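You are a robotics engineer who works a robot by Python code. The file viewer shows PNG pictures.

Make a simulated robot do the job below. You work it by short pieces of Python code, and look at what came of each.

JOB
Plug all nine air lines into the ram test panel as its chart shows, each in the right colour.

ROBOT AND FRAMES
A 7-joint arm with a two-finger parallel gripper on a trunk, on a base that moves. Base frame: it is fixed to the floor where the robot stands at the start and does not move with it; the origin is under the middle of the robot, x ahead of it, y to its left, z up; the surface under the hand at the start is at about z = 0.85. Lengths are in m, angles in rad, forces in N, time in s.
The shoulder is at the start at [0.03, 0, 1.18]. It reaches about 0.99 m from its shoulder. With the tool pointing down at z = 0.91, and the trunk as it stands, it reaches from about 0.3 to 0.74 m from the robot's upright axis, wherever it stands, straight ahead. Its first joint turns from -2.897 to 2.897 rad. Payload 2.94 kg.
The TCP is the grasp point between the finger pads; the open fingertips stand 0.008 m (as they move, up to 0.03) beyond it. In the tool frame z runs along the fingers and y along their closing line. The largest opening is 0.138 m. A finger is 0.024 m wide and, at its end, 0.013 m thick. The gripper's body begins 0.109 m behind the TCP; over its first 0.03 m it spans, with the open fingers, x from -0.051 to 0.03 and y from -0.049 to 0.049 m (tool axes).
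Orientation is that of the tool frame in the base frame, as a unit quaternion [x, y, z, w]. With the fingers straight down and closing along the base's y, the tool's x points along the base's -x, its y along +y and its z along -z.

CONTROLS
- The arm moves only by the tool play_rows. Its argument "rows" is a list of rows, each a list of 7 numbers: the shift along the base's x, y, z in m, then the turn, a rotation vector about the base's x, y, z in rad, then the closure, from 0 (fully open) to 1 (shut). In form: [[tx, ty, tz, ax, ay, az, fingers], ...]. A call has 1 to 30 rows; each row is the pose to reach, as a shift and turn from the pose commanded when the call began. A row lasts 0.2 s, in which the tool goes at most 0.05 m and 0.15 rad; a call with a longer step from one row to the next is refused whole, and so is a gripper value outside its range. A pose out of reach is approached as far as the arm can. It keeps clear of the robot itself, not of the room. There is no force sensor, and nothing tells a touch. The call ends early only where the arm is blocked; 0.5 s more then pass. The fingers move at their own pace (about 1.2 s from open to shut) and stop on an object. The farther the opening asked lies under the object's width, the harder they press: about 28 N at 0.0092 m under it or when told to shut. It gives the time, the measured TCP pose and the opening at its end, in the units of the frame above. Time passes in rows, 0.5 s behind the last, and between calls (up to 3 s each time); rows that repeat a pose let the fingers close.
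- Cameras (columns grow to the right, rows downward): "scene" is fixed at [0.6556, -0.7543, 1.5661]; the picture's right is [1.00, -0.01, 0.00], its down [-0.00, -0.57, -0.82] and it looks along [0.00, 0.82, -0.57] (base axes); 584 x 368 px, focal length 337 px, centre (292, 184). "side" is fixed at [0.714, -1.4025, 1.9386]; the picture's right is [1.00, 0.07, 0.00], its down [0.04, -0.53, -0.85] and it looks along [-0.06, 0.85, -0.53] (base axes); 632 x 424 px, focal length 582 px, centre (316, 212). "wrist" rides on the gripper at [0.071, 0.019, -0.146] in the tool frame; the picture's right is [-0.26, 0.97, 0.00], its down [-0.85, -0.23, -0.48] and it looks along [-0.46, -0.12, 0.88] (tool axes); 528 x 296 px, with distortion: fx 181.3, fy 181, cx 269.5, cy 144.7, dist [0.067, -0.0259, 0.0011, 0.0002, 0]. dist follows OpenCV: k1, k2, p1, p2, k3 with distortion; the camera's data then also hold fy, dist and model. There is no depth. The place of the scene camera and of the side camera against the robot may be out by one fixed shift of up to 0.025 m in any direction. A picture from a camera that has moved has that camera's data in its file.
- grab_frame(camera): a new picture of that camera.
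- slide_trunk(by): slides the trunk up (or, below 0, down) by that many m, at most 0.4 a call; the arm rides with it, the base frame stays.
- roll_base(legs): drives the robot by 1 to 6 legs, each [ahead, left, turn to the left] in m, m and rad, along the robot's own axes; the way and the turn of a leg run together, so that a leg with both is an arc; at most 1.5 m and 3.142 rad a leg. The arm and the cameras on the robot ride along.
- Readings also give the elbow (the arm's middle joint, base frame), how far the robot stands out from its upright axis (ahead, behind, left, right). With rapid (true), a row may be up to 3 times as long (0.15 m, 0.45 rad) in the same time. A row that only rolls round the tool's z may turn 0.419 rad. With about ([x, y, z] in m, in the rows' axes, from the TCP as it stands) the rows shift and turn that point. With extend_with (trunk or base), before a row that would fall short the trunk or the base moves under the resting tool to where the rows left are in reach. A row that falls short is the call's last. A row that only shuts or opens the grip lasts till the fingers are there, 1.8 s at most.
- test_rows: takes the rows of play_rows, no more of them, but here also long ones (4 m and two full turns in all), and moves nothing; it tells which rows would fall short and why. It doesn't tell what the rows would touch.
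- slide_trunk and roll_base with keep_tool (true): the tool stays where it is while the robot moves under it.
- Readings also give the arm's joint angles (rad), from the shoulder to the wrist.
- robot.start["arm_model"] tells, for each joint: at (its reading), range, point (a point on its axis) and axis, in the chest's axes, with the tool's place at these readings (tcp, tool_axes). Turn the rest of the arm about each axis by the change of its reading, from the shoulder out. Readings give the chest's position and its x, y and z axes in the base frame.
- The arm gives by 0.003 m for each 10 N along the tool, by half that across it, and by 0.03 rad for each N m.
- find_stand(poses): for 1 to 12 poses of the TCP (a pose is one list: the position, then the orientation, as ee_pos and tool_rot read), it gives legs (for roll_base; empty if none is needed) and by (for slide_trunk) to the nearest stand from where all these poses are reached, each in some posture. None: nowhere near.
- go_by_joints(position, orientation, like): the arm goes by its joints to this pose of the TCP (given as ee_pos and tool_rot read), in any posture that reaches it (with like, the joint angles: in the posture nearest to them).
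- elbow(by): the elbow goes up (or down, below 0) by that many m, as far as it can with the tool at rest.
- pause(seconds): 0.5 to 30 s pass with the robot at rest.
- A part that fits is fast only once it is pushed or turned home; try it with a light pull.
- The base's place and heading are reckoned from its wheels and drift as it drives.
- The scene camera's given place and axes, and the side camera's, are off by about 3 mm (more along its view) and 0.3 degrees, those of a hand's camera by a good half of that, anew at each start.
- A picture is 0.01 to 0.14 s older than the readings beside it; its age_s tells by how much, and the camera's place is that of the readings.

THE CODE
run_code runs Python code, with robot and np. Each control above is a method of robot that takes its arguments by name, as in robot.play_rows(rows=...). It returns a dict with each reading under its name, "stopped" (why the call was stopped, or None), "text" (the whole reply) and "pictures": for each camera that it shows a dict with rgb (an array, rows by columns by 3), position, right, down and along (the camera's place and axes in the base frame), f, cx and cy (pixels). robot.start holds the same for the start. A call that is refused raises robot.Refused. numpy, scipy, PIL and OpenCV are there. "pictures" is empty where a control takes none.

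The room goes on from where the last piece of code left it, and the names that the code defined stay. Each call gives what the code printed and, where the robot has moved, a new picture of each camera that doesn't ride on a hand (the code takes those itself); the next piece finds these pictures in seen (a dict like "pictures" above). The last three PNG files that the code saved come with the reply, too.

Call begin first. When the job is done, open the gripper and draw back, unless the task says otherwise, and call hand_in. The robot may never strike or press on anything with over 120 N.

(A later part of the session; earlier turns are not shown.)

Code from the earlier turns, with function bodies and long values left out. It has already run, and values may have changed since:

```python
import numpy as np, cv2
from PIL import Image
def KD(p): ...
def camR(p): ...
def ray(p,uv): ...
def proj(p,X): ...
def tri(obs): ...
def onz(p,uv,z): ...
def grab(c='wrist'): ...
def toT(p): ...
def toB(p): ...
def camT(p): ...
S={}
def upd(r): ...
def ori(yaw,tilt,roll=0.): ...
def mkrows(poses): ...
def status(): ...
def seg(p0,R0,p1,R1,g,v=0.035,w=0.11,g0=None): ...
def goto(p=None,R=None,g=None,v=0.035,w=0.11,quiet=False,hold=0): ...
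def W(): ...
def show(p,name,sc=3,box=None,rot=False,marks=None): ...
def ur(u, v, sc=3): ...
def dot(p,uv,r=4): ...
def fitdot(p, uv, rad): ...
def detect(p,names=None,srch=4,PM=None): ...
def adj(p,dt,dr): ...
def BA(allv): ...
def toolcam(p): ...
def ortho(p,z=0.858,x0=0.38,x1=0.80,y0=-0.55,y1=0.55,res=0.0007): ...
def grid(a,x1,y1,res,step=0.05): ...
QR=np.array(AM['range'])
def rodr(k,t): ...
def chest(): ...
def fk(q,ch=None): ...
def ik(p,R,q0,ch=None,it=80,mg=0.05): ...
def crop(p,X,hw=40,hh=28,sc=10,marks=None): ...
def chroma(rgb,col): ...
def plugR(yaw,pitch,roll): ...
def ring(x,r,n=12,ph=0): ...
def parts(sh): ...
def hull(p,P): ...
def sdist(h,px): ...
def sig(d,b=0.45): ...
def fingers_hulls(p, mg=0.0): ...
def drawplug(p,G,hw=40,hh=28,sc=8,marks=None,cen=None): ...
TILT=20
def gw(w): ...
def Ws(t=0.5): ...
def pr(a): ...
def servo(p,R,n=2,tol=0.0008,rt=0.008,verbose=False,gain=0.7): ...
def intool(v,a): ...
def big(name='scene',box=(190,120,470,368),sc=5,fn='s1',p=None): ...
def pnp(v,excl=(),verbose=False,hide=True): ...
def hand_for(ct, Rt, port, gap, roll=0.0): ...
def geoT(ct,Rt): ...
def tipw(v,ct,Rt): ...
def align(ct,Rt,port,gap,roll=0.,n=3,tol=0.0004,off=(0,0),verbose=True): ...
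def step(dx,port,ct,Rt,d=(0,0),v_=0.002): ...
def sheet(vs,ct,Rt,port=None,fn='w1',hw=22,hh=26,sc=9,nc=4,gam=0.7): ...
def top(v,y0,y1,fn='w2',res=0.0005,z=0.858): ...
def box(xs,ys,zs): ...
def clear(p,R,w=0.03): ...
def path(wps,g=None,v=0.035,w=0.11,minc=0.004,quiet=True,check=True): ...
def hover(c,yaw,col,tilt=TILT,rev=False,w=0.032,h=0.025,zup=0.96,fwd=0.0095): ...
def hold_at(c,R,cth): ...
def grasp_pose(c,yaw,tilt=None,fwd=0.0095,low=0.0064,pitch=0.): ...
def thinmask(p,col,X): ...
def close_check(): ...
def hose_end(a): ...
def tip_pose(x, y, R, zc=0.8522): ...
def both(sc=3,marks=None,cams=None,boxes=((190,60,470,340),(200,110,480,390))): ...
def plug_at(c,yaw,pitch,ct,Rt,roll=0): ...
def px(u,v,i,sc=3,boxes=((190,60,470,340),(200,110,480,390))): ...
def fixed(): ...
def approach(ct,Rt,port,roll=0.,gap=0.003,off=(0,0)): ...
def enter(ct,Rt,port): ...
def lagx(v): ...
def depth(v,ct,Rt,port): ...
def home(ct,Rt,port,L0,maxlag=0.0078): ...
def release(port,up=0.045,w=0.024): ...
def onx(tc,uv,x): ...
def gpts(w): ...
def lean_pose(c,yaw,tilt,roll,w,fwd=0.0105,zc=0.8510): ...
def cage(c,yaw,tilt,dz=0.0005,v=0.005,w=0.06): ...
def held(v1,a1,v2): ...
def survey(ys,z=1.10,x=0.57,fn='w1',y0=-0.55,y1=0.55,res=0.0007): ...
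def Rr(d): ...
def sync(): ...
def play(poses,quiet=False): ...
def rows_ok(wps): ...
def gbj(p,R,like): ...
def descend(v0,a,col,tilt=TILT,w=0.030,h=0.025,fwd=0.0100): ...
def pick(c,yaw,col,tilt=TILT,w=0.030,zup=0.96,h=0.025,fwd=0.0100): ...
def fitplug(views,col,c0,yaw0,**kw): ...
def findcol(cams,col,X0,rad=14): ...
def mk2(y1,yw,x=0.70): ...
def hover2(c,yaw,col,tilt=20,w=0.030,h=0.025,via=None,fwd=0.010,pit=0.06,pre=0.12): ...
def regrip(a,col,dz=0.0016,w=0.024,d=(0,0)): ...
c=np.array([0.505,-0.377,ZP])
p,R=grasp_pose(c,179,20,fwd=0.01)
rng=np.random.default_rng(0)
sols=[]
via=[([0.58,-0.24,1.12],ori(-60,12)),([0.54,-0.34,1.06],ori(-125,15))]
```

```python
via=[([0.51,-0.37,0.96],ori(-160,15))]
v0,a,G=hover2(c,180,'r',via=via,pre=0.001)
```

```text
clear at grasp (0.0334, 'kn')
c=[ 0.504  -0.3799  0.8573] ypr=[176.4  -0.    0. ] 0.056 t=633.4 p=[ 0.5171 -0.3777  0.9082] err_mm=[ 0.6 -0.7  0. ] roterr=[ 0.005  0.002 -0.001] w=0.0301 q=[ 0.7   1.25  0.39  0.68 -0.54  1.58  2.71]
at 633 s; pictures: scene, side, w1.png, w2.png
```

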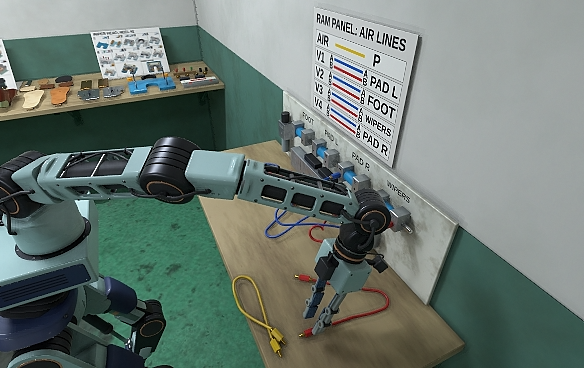

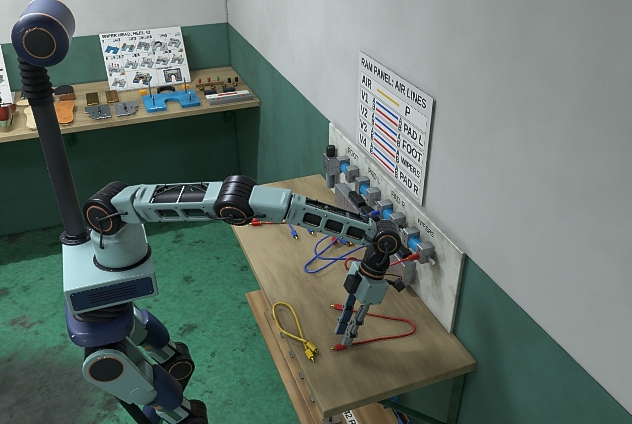

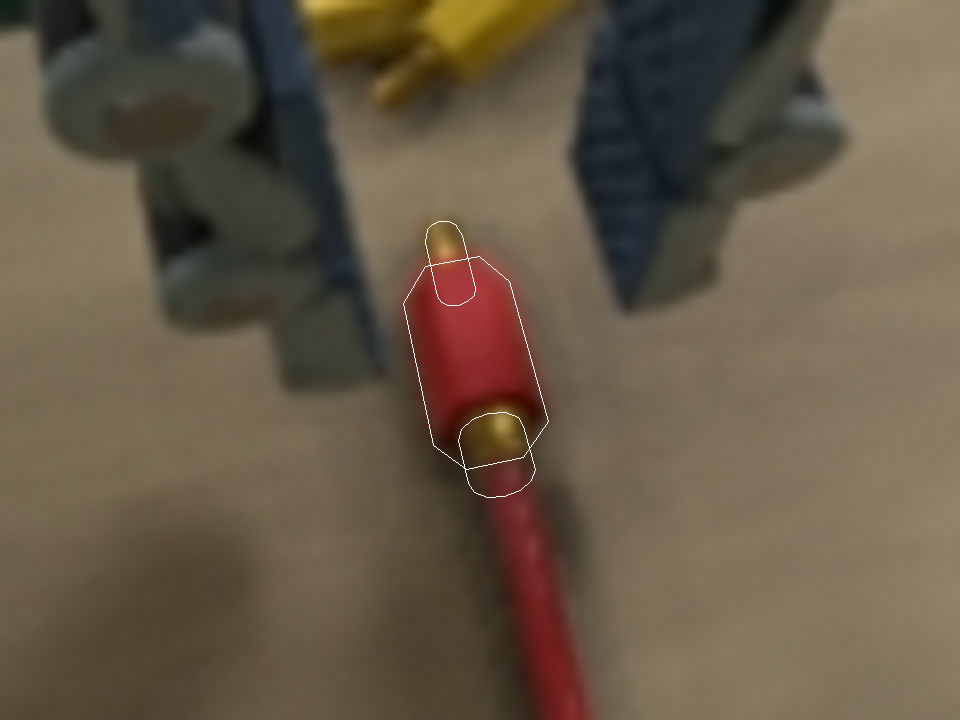

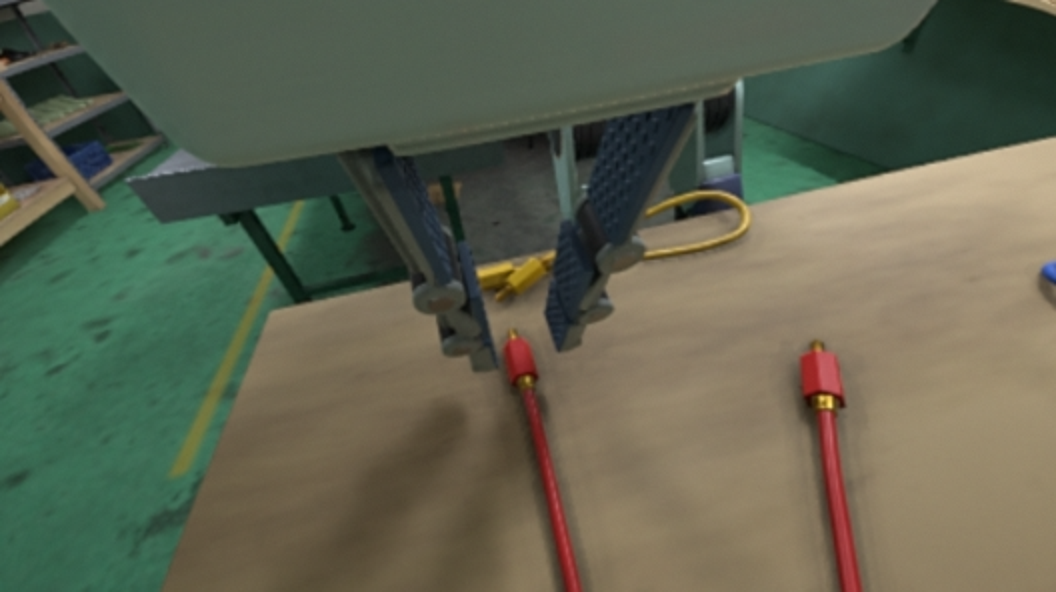

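```python
def descend(v0,a,col,tilt=TILT,w=0.030,h=0.025,fwd=0.0100,roll=0.):
    p,R=grasp_pose(a[:3],np.degrees(a[3]),tilt,fwd=fwd); err=v0['tp']-S['cp']
    path([(p-err+[0,0,0.012],R),(p-err+[0,0,0.0003],R)],v=0.012,minc=0.001)
    v1=servo(p,R,n=2)
    for i in range(2):
        cz=(v1['tp']+v1['tR']@[.012,0,.03])[2]
        if cz<=0.8516: break
        goto(S['cp']-[0,0,min(0.002,cz-0.8509)],quiet=True); v1=Ws()
    a1,e,G1=fitplug([v1],col,a[:3],np.degrees(a[3]),iters=(1.5,.8,.5)); cz=(v1['tp']+v1['tR']@[.012,0,.03])[2]
    print('low',pr(a1),round(e,3),'corner z',round(cz,4),intool(v1,a1)[0])
    c_=intool(v1,a1)[0]; dy=(a1[3]-a[3]+np.pi)%(2*np.pi)-np.pi
    if cz>0.8525 or abs(c_[0])>0.004 or abs(c_[1])>0.004 or abs(dy)>0.2:
        Image.fromarray(drawplug(v1,G1,45,40,9)).save('w1.png'); raise RuntimeError('not well placed for closing')
    v2=close_check(); ct,Rt=held(v1,a1,v2)
    return ct,Rt,[v0,v1,v2]
ct,Rt,vs=descend(v0,a,'r'); print(ct); sheet(vs[1:],ct,Rt,hw=30,hh=34)
```

```text
low c=[ 0.5048 -0.3807  0.8573] ypr=[177.  -0.   0.] 0.055 corner z 0.8513 [-0.0007  0.0004  0.0282]
closed t=638.0 p=[ 0.5147 -0.38    0.8829] err_mm=[ 1.  -0.2  0. ] roterr=[-0.002  0.003 -0.   ] w=0.0162 q=[ 0.7   1.3   0.37  0.65 -0.52  1.56  2.76]
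[-0.0007  0.0008  0.0282]
at 638 s; pictures: scene, side, w1.png
```

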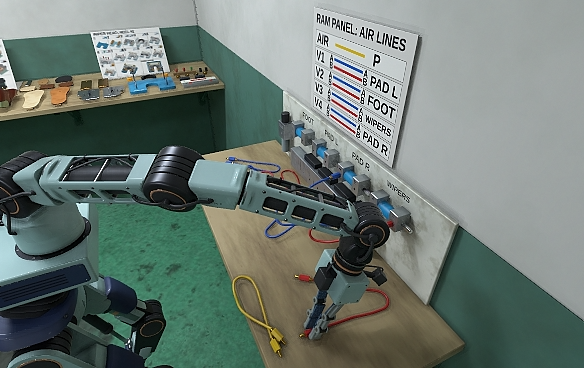

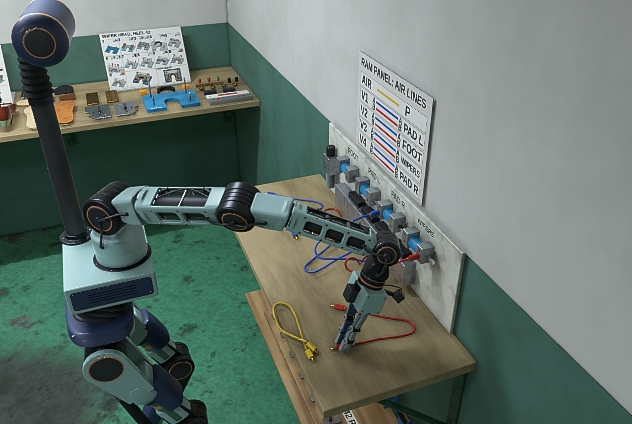

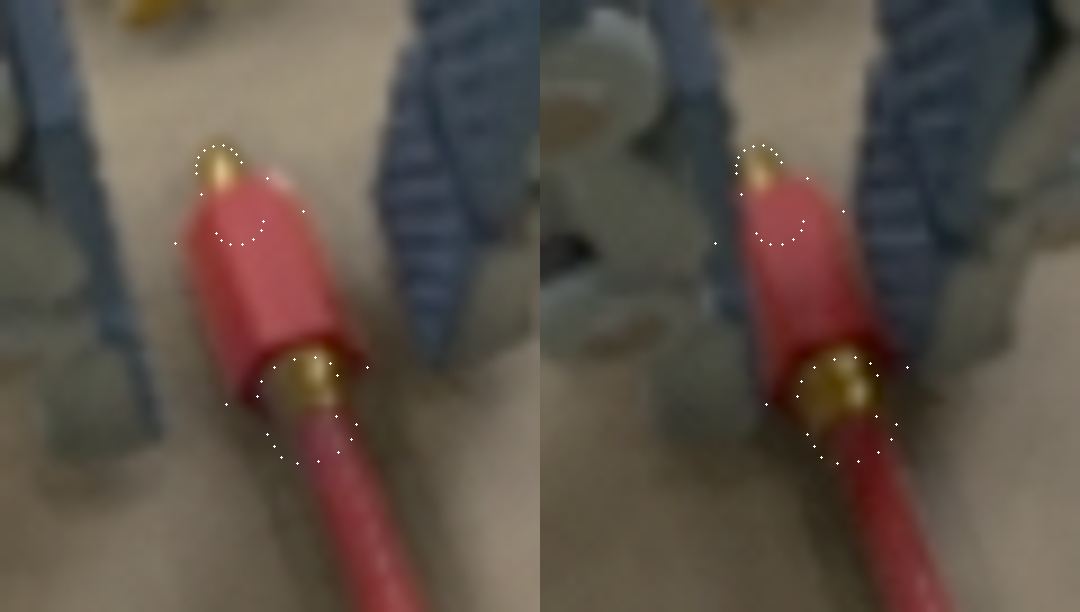

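```python
w=[plug_at([0.503,-0.38,0.89],-183,0,ct,Rt),plug_at([0.49,-0.36,1.0],-170,-8,ct,Rt),plug_at([0.48,-0.34,1.12],-150,-10,ct,Rt),plug_at([0.50,-0.34,1.21],-120,0,ct,Rt),plug_at([0.53,-0.35,1.26],-80,15,ct,Rt),plug_at([0.57,-0.35,1.30],-35,40,ct,Rt)]
print(rows_ok(w)); print(S['r']['trunk travel left (down, up)'],chest())
```

```text
every row is in reach
[-0.378, 0.075] [ 0.0007 -0.0018  1.158 ]
at 638 s; pictures: scene, side
```

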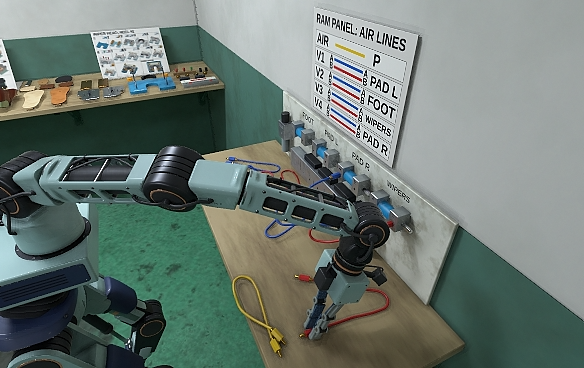

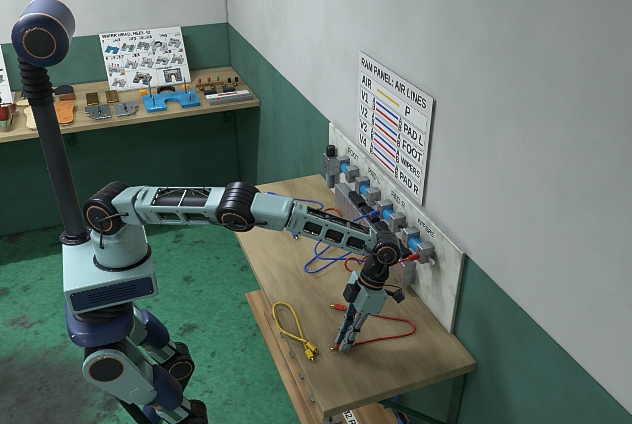

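```python
w=[plug_at([0.503,-0.38,0.89],-183,0,ct,Rt),plug_at([0.48,-0.39,1.0],-178,-10,ct,Rt),plug_at([0.46,-0.39,1.12],-170,-15,ct,Rt),plug_at([0.47,-0.40,1.21],-140,-10,ct,Rt),plug_at([0.51,-0.41,1.26],-90,15,ct,Rt),plug_at([0.57,-0.38,1.30],-35,40,ct,Rt)]
t=rows_ok(w); print(t)
if 'every' in t:
    path(w[:4],v=0.02,w=0.09); B2=((210,60,480,368),(240,110,510,418)); Image.fromarray(both(3,None,None,B2)).save('s1.png'); print(status())
```

```text
every row is in reach
t=642.7 p=[ 0.4731 -0.3958  1.2387] err_mm=[-0.7 -0.   1. ] roterr=[ 0.002  0.001 -0.003] w=0.0162 q=[ 0.84  0.78  0.58  0.62 -0.58  1.87  1.89]
at 643 s; pictures: scene, side, s1.png
```

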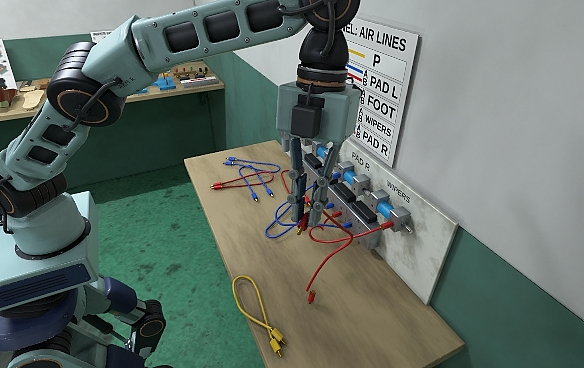

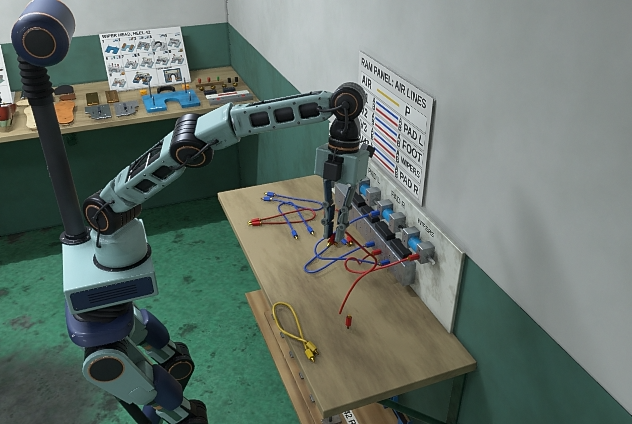

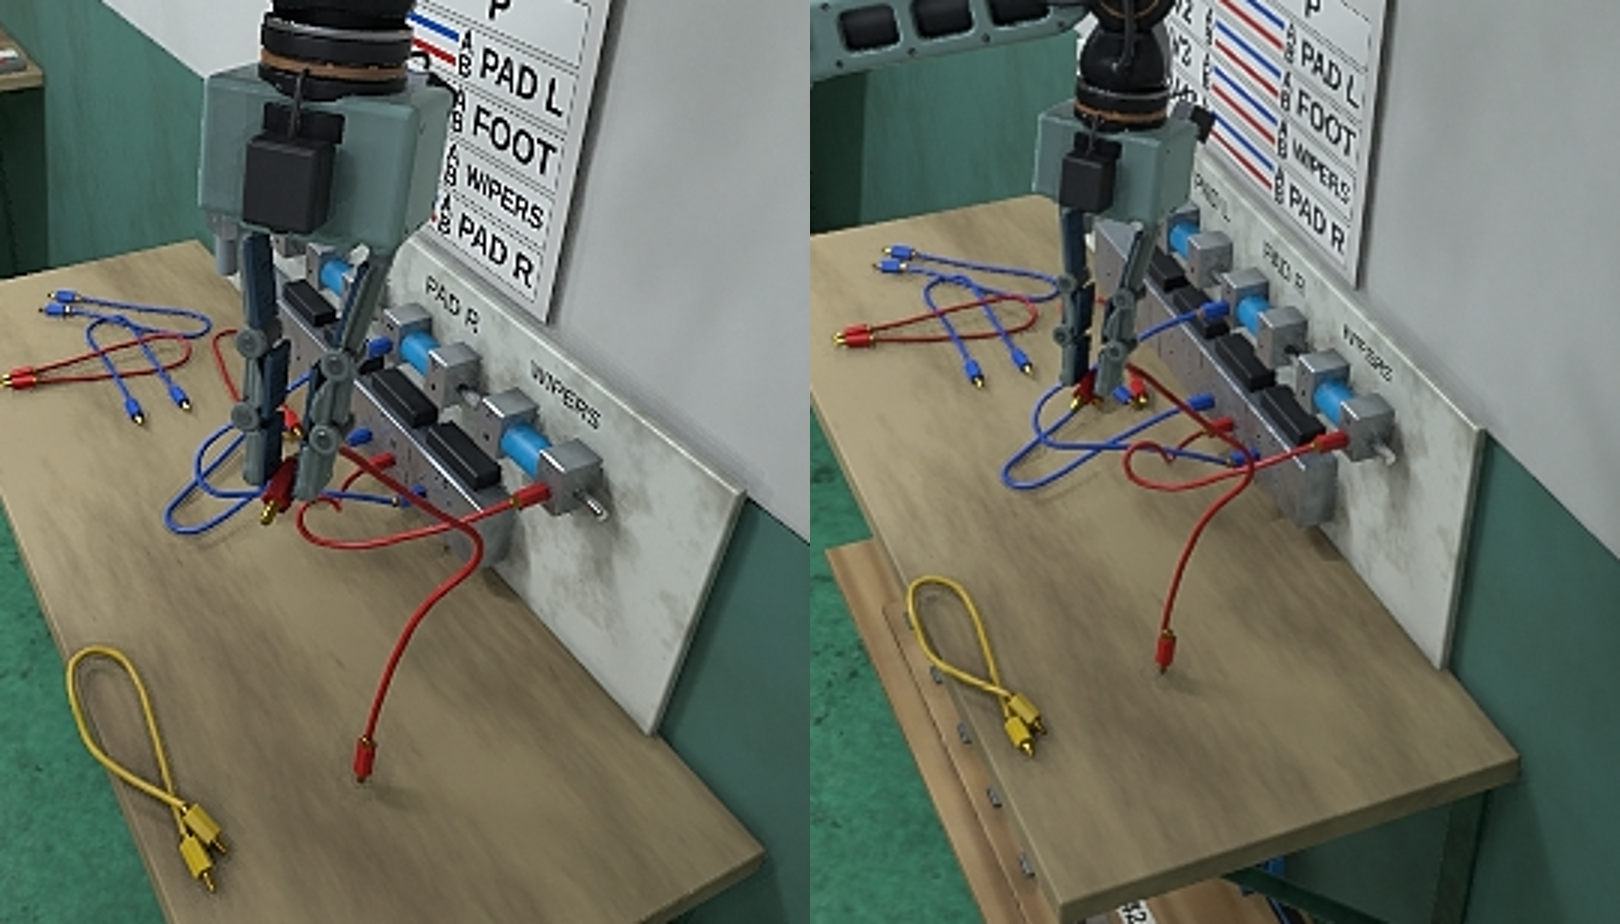

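```python
w=[plug_at([0.51,-0.40,1.26],-90,10,ct,Rt),plug_at([0.58,-0.36,1.27],-35,20,ct,Rt),plug_at([0.64,-0.30,1.265],0,25,ct,Rt)]
t=rows_ok(w); print(t)
if 'every' in t:
    path(w,v=0.015,w=0.08); upd(robot.pause(seconds=3)); cams=fixed(); Image.fromarray(both(3,[[0.57,-0.32,z] for z in (0.85,0.9)],cams,B2)).save('s1.png'); print(status())
```

```text
every row is in reach
t=657.1 p=[ 0.6213 -0.3009  1.2858] err_mm=[ 1.8 -0.1  1.4] roterr=[ 0.003 -0.003 -0.004] w=0.0162 q=[ 1.47  0.66  1.37  1.38 -0.48  0.82 -0.23]
at 657 s; pictures: scene, side, s1.png
```

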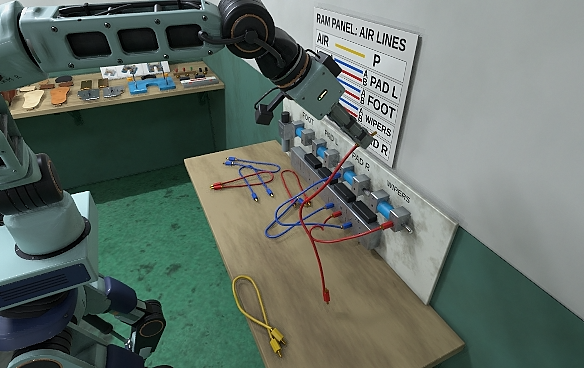

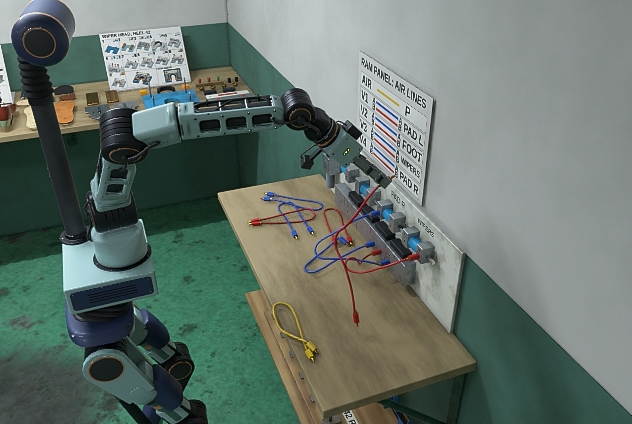

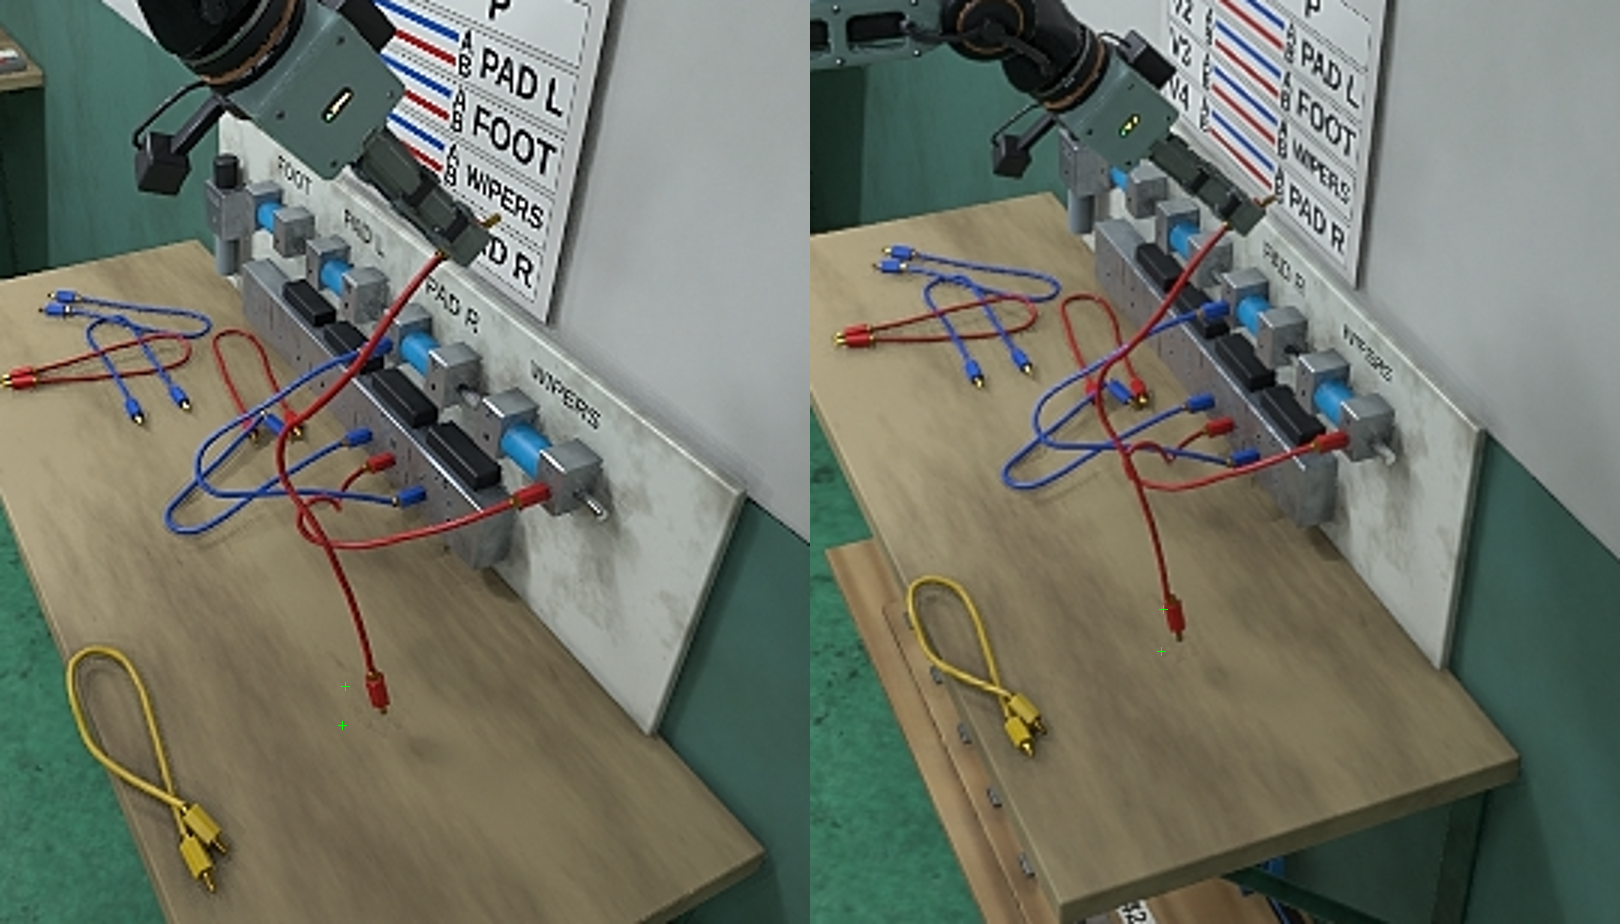

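```python
B3=((230,130,440,340),(260,170,470,380))
path([plug_at([0.635,-0.295,1.245],0,25,ct,Rt),plug_at([0.61,-0.235,1.21],0,25,ct,Rt),plug_at([0.62,-0.20,1.14],0,15,ct,Rt)],v=0.010,w=0.06); upd(robot.pause(seconds=0.5)); i1=both(3,None,None,B3)
path([plug_at([0.66,-0.165,1.07],0,5,ct,Rt)],v=0.010,w=0.06); upd(robot.pause(seconds=0.5)); i2=both(3,None,None,B3); print(status())
Image.fromarray(np.vstack([i1,i2])).save('s1.png')
```

```text
t=667.0 p=[ 0.649  -0.1657  1.0952] err_mm=[ 1.6  0.1 -0.1] roterr=[ 0.    -0.007 -0.004] w=0.0162 q=[ 0.96  0.68  0.98  1.53 -0.65  0.8   0.14]
at 667 s; pictures: scene, side, s1.png
```

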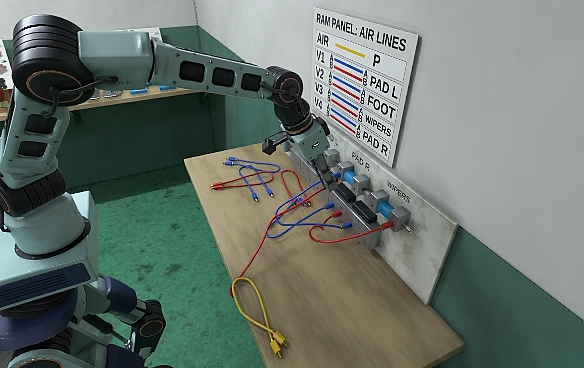

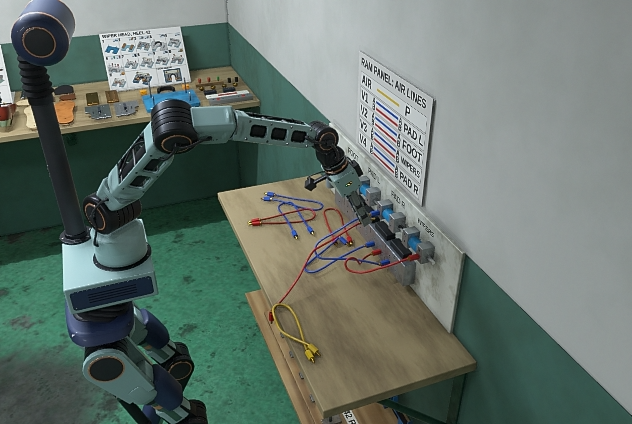

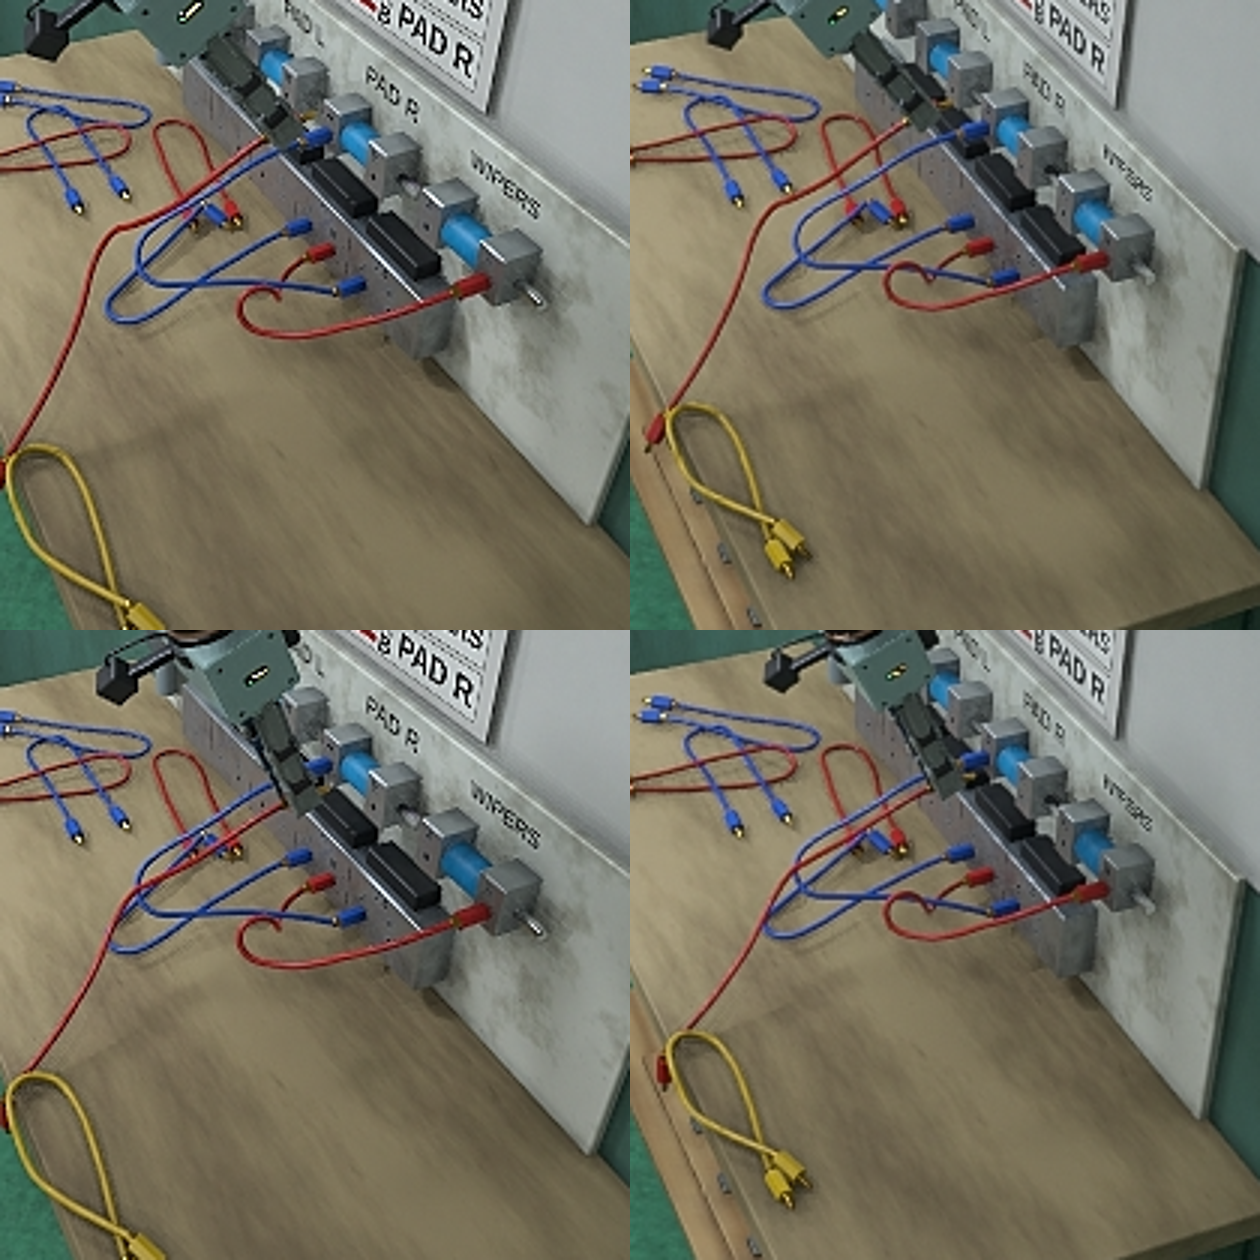

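```python
cams=fixed()
Image.fromarray(np.hstack([show(cams[0],None,sc=8,box=(210,240,300,365)),show(cams[1],None,sc=8,box=(245,260,335,385))])).save('s1.png')
v=Ws(); show(v,'w1',rot=True,sc=2); print(status())
```

```text
t=667.5 p=[ 0.649  -0.1657  1.0952] err_mm=[ 1.6  0.1 -0.1] roterr=[ 0.    -0.007 -0.004] w=0.0162 q=[ 0.96  0.68  0.98  1.53 -0.65  0.8   0.14]
at 667 s; pictures: scene, side, s1.png, w1.png
```

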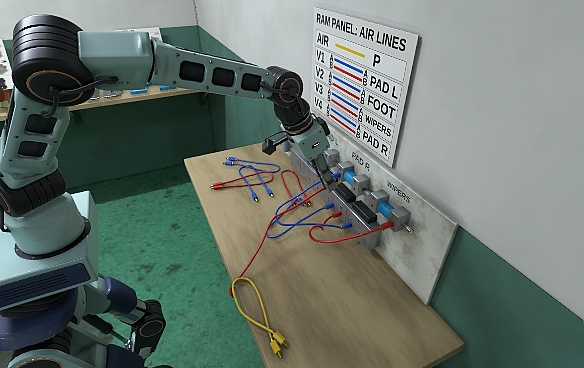

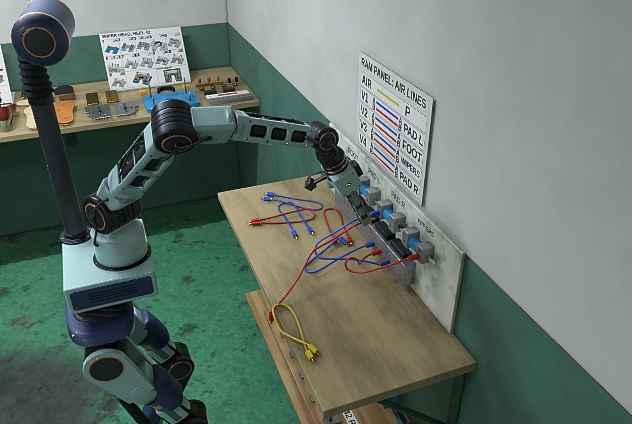

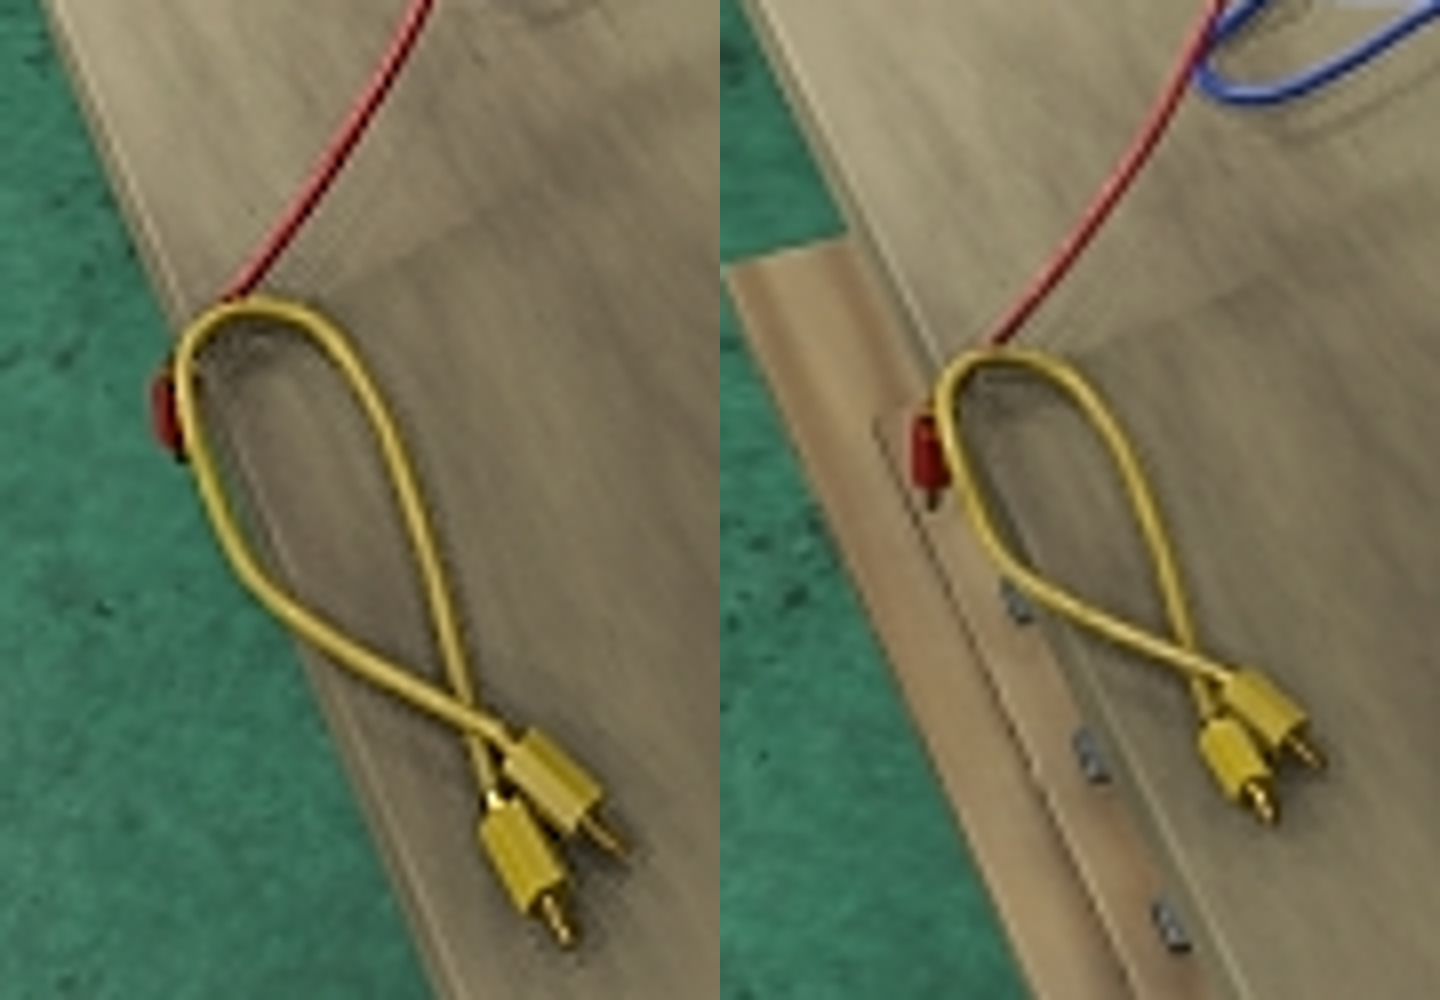

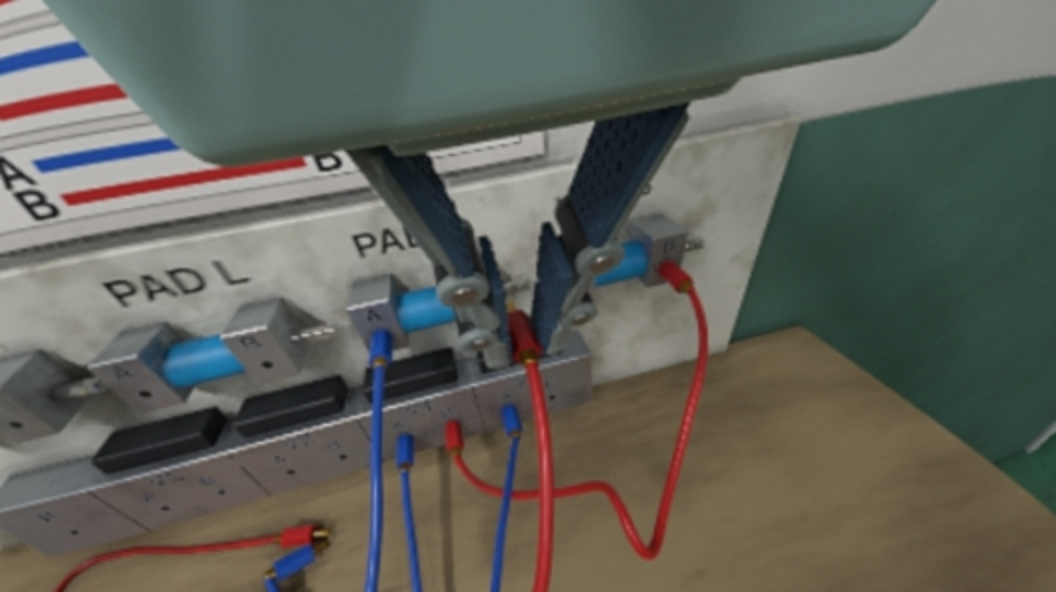

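```python
w=[plug_at([0.60,-0.10,1.125],0,15,ct,Rt),plug_at([0.52,-0.06,1.16],0,25,ct,Rt),plug_at([0.49,-0.05,1.20],0,25,ct,Rt),plug_at([0.49,-0.05,1.29],0,25,ct,Rt)]
t=rows_ok(w); print(t)
B4=((170,110,380,365),(200,150,410,405))
if 'every' in t:
    path(w[:2],v=0.010,w=0.06); i1=both(3,None,None,B4); print(status()); Image.fromarray(i1).save('s1.png')
```

```text
every row is in reach
t=672.1 p=[ 0.4998 -0.0615  1.1791] err_mm=[ 0.3 -0.7 -0.3] roterr=[ 0.001  0.004 -0.001] w=0.0162 q=[ 2.33  0.32  2.28  2.29 -0.53  0.31  0.32]
at 672 s; pictures: scene, side, s1.png
```

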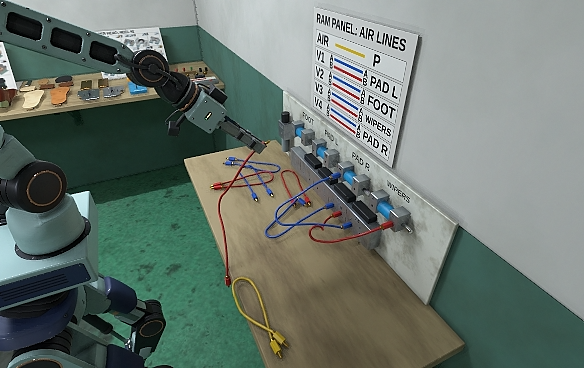

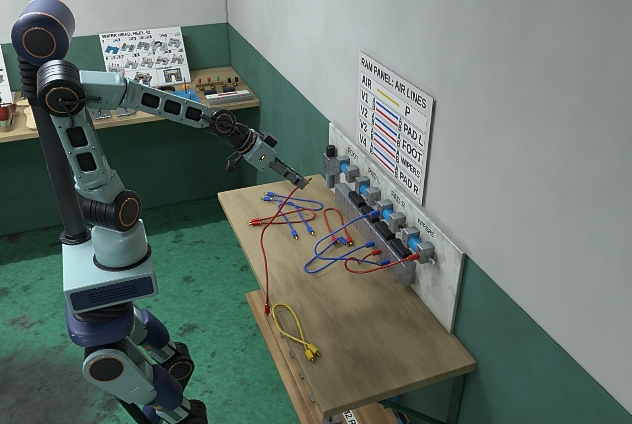

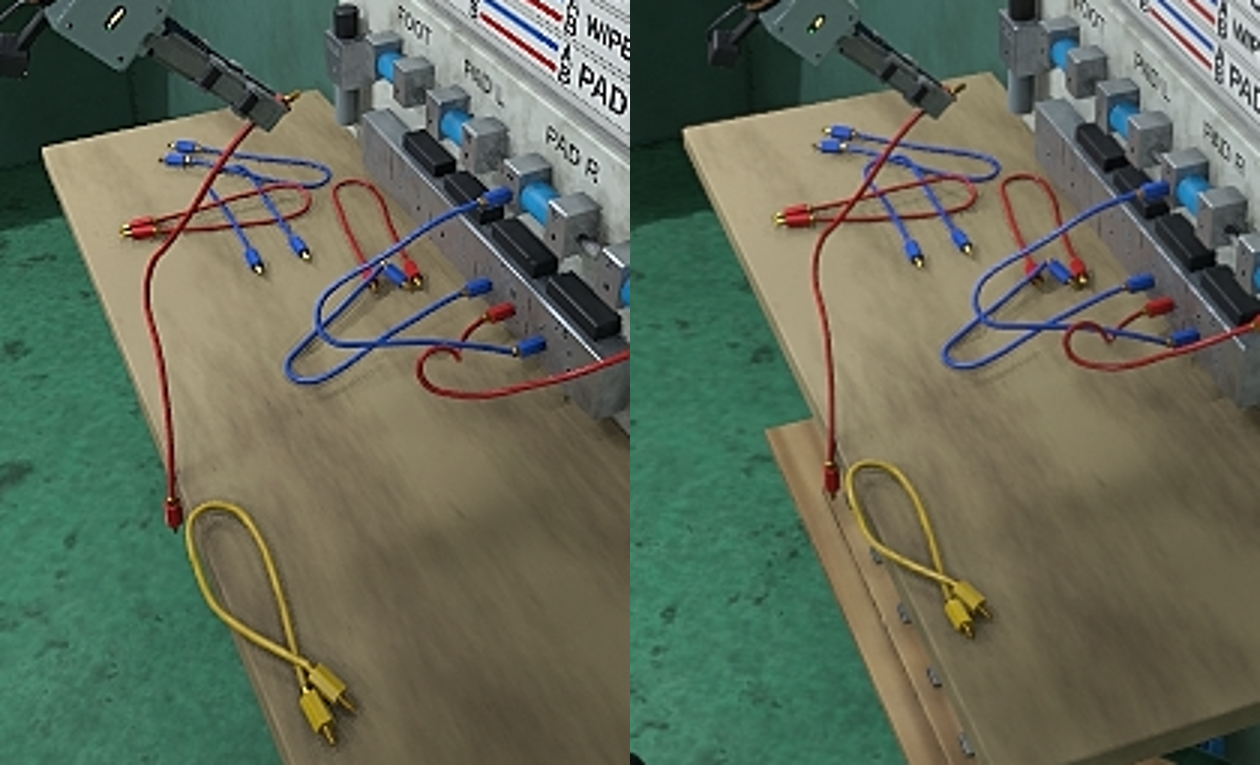

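```python
path(w[2:],v=0.008,w=0.06); ims=[]
B5=((170,60,330,330),)
for i in range(6):
    upd(robot.pause(seconds=0.5 if i<4 else 3)); ims.append(show(camT(grab('scene')),None,sc=2,box=(170,40,310,330)))
Image.fromarray(np.hstack(ims)).save('s1.png'); print(status())
```

```text
t=686.0 p=[ 0.4706 -0.0521  1.3103] err_mm=[ 1.1 -1.3  0.9] roterr=[-0.001  0.005 -0.002] w=0.0162 q=[ 2.23  0.57  2.46  2.05 -0.65  0.82  0.44]
at 686 s; pictures: scene, side, s1.png
```

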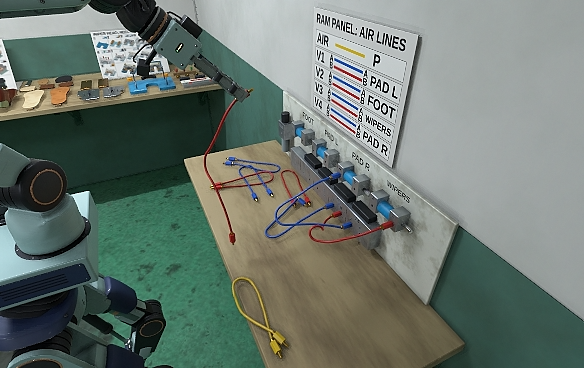

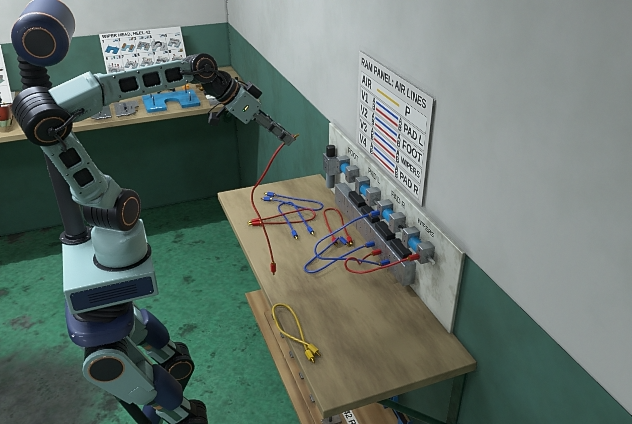

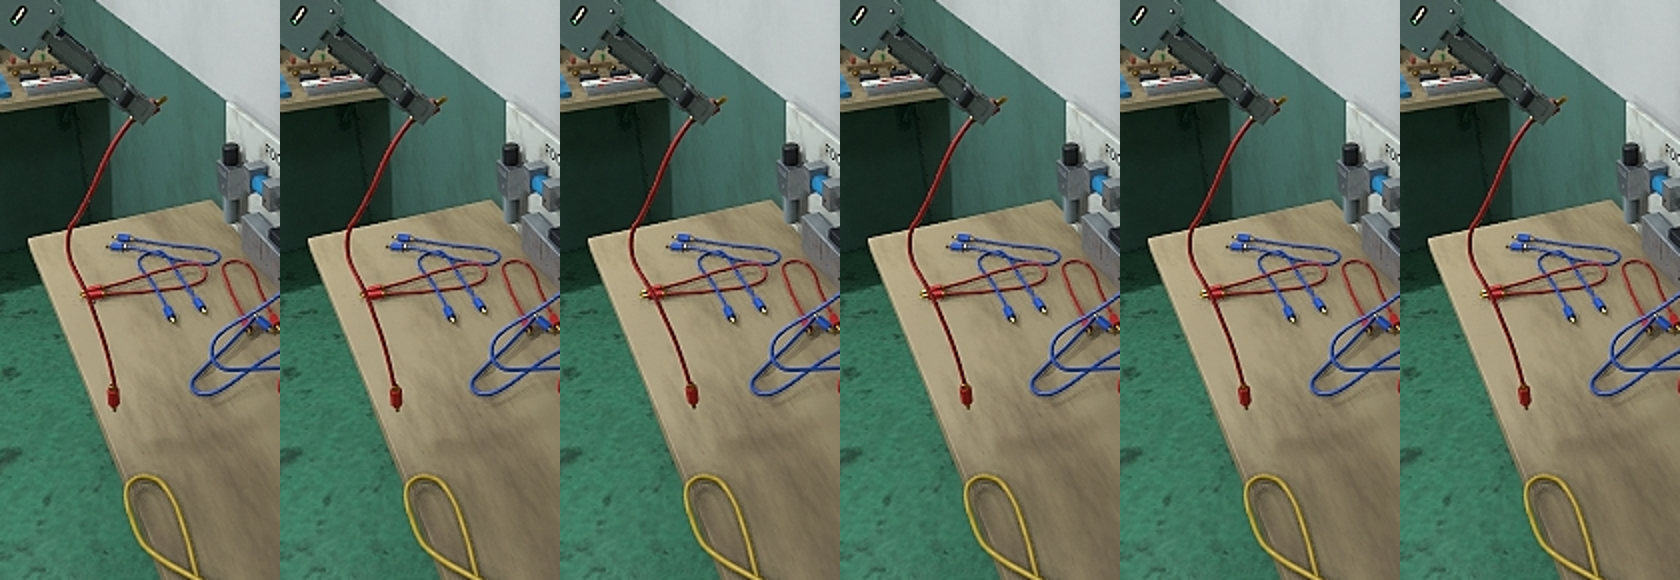

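```python
w=[plug_at([0.56,-0.22,1.29],0,25,ct,Rt),plug_at([0.645,-0.30,1.275],0,25,ct,Rt)]
print(rows_ok(w)); path(w,v=0.009,w=0.06); upd(robot.pause(seconds=5)); ims=[]
def snap(box=(230,150,400,350),sc=2): ims.append(show(camT(grab('scene')),None,sc=sc,box=box))
def strip(nc=5,fn='s1'):
    L=list(ims)
    while len(L)%nc: L.append(np.zeros_like(L[0]))
    Image.fromarray(np.vstack([np.hstack(L[i:i+nc]) for i in range(0,len(L),nc)])).save(fn+'.png')
snap()
for c_ in ([0.645,-0.30,1.26],[0.643,-0.295,1.248],[0.638,-0.283,1.238],[0.632,-0.268,1.226]):
    path([plug_at(c_,0,25,ct,Rt)],v=0.005); snap()
strip(); print(status())
```

```text
every row is in reach
t=704.0 p=[ 0.6132 -0.2674  1.2458] err_mm=[1.7 1.4 0.4] roterr=[-0.002 -0.003 -0.002] w=0.0162 q=[ 1.55  0.74  1.53  1.58 -0.74  0.75 -0.  ]
at 704 s; pictures: scene, side, s1.png
```

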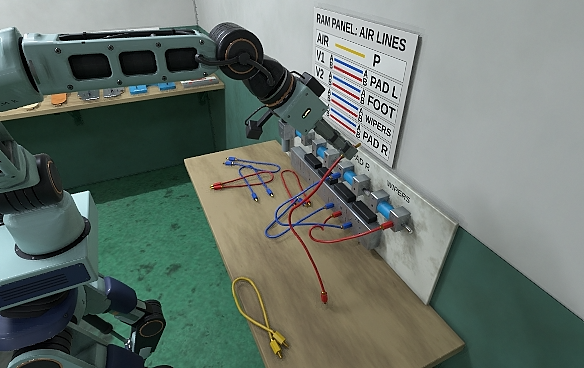

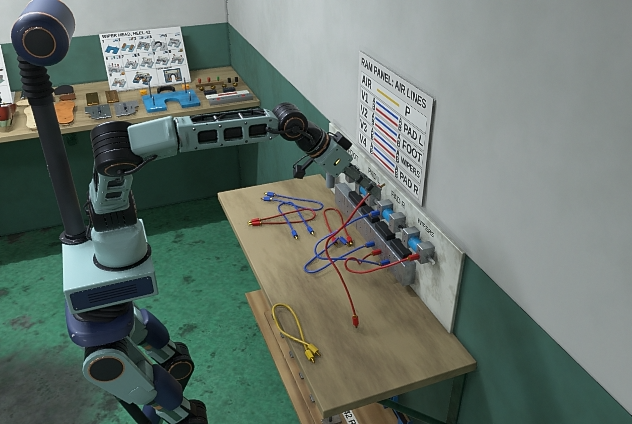

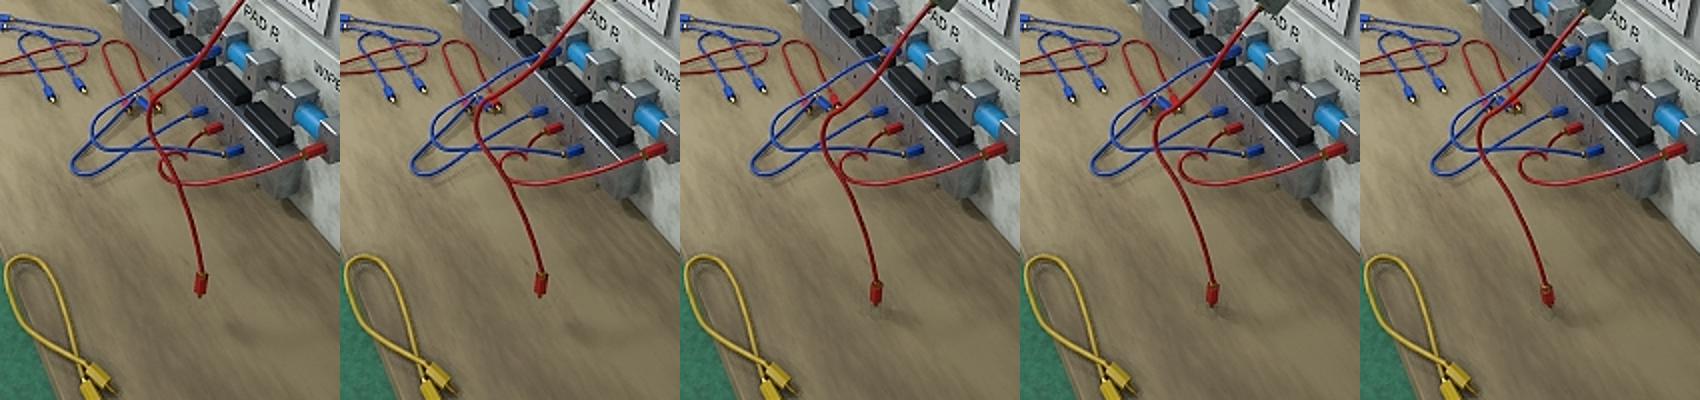

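```python
ims=[]
for c_,pt in (([0.625,-0.255,1.21],25),([0.622,-0.245,1.19],22),([0.622,-0.235,1.17],20),([0.625,-0.225,1.15],17),([0.63,-0.215,1.13],14)):
    path([plug_at(c_,0,pt,ct,Rt)],v=0.006,w=0.03); snap()
strip(); print(status())
```

```text
t=714.1 p=[ 0.615  -0.2167  1.1523] err_mm=[ 1.4 -0.9 -0.7] roterr=[-0.002 -0.002  0.   ] w=0.0162 q=[ 1.36  0.71  1.35  1.66 -0.8   0.76  0.15]
at 714 s; pictures: scene, side, s1.png
```

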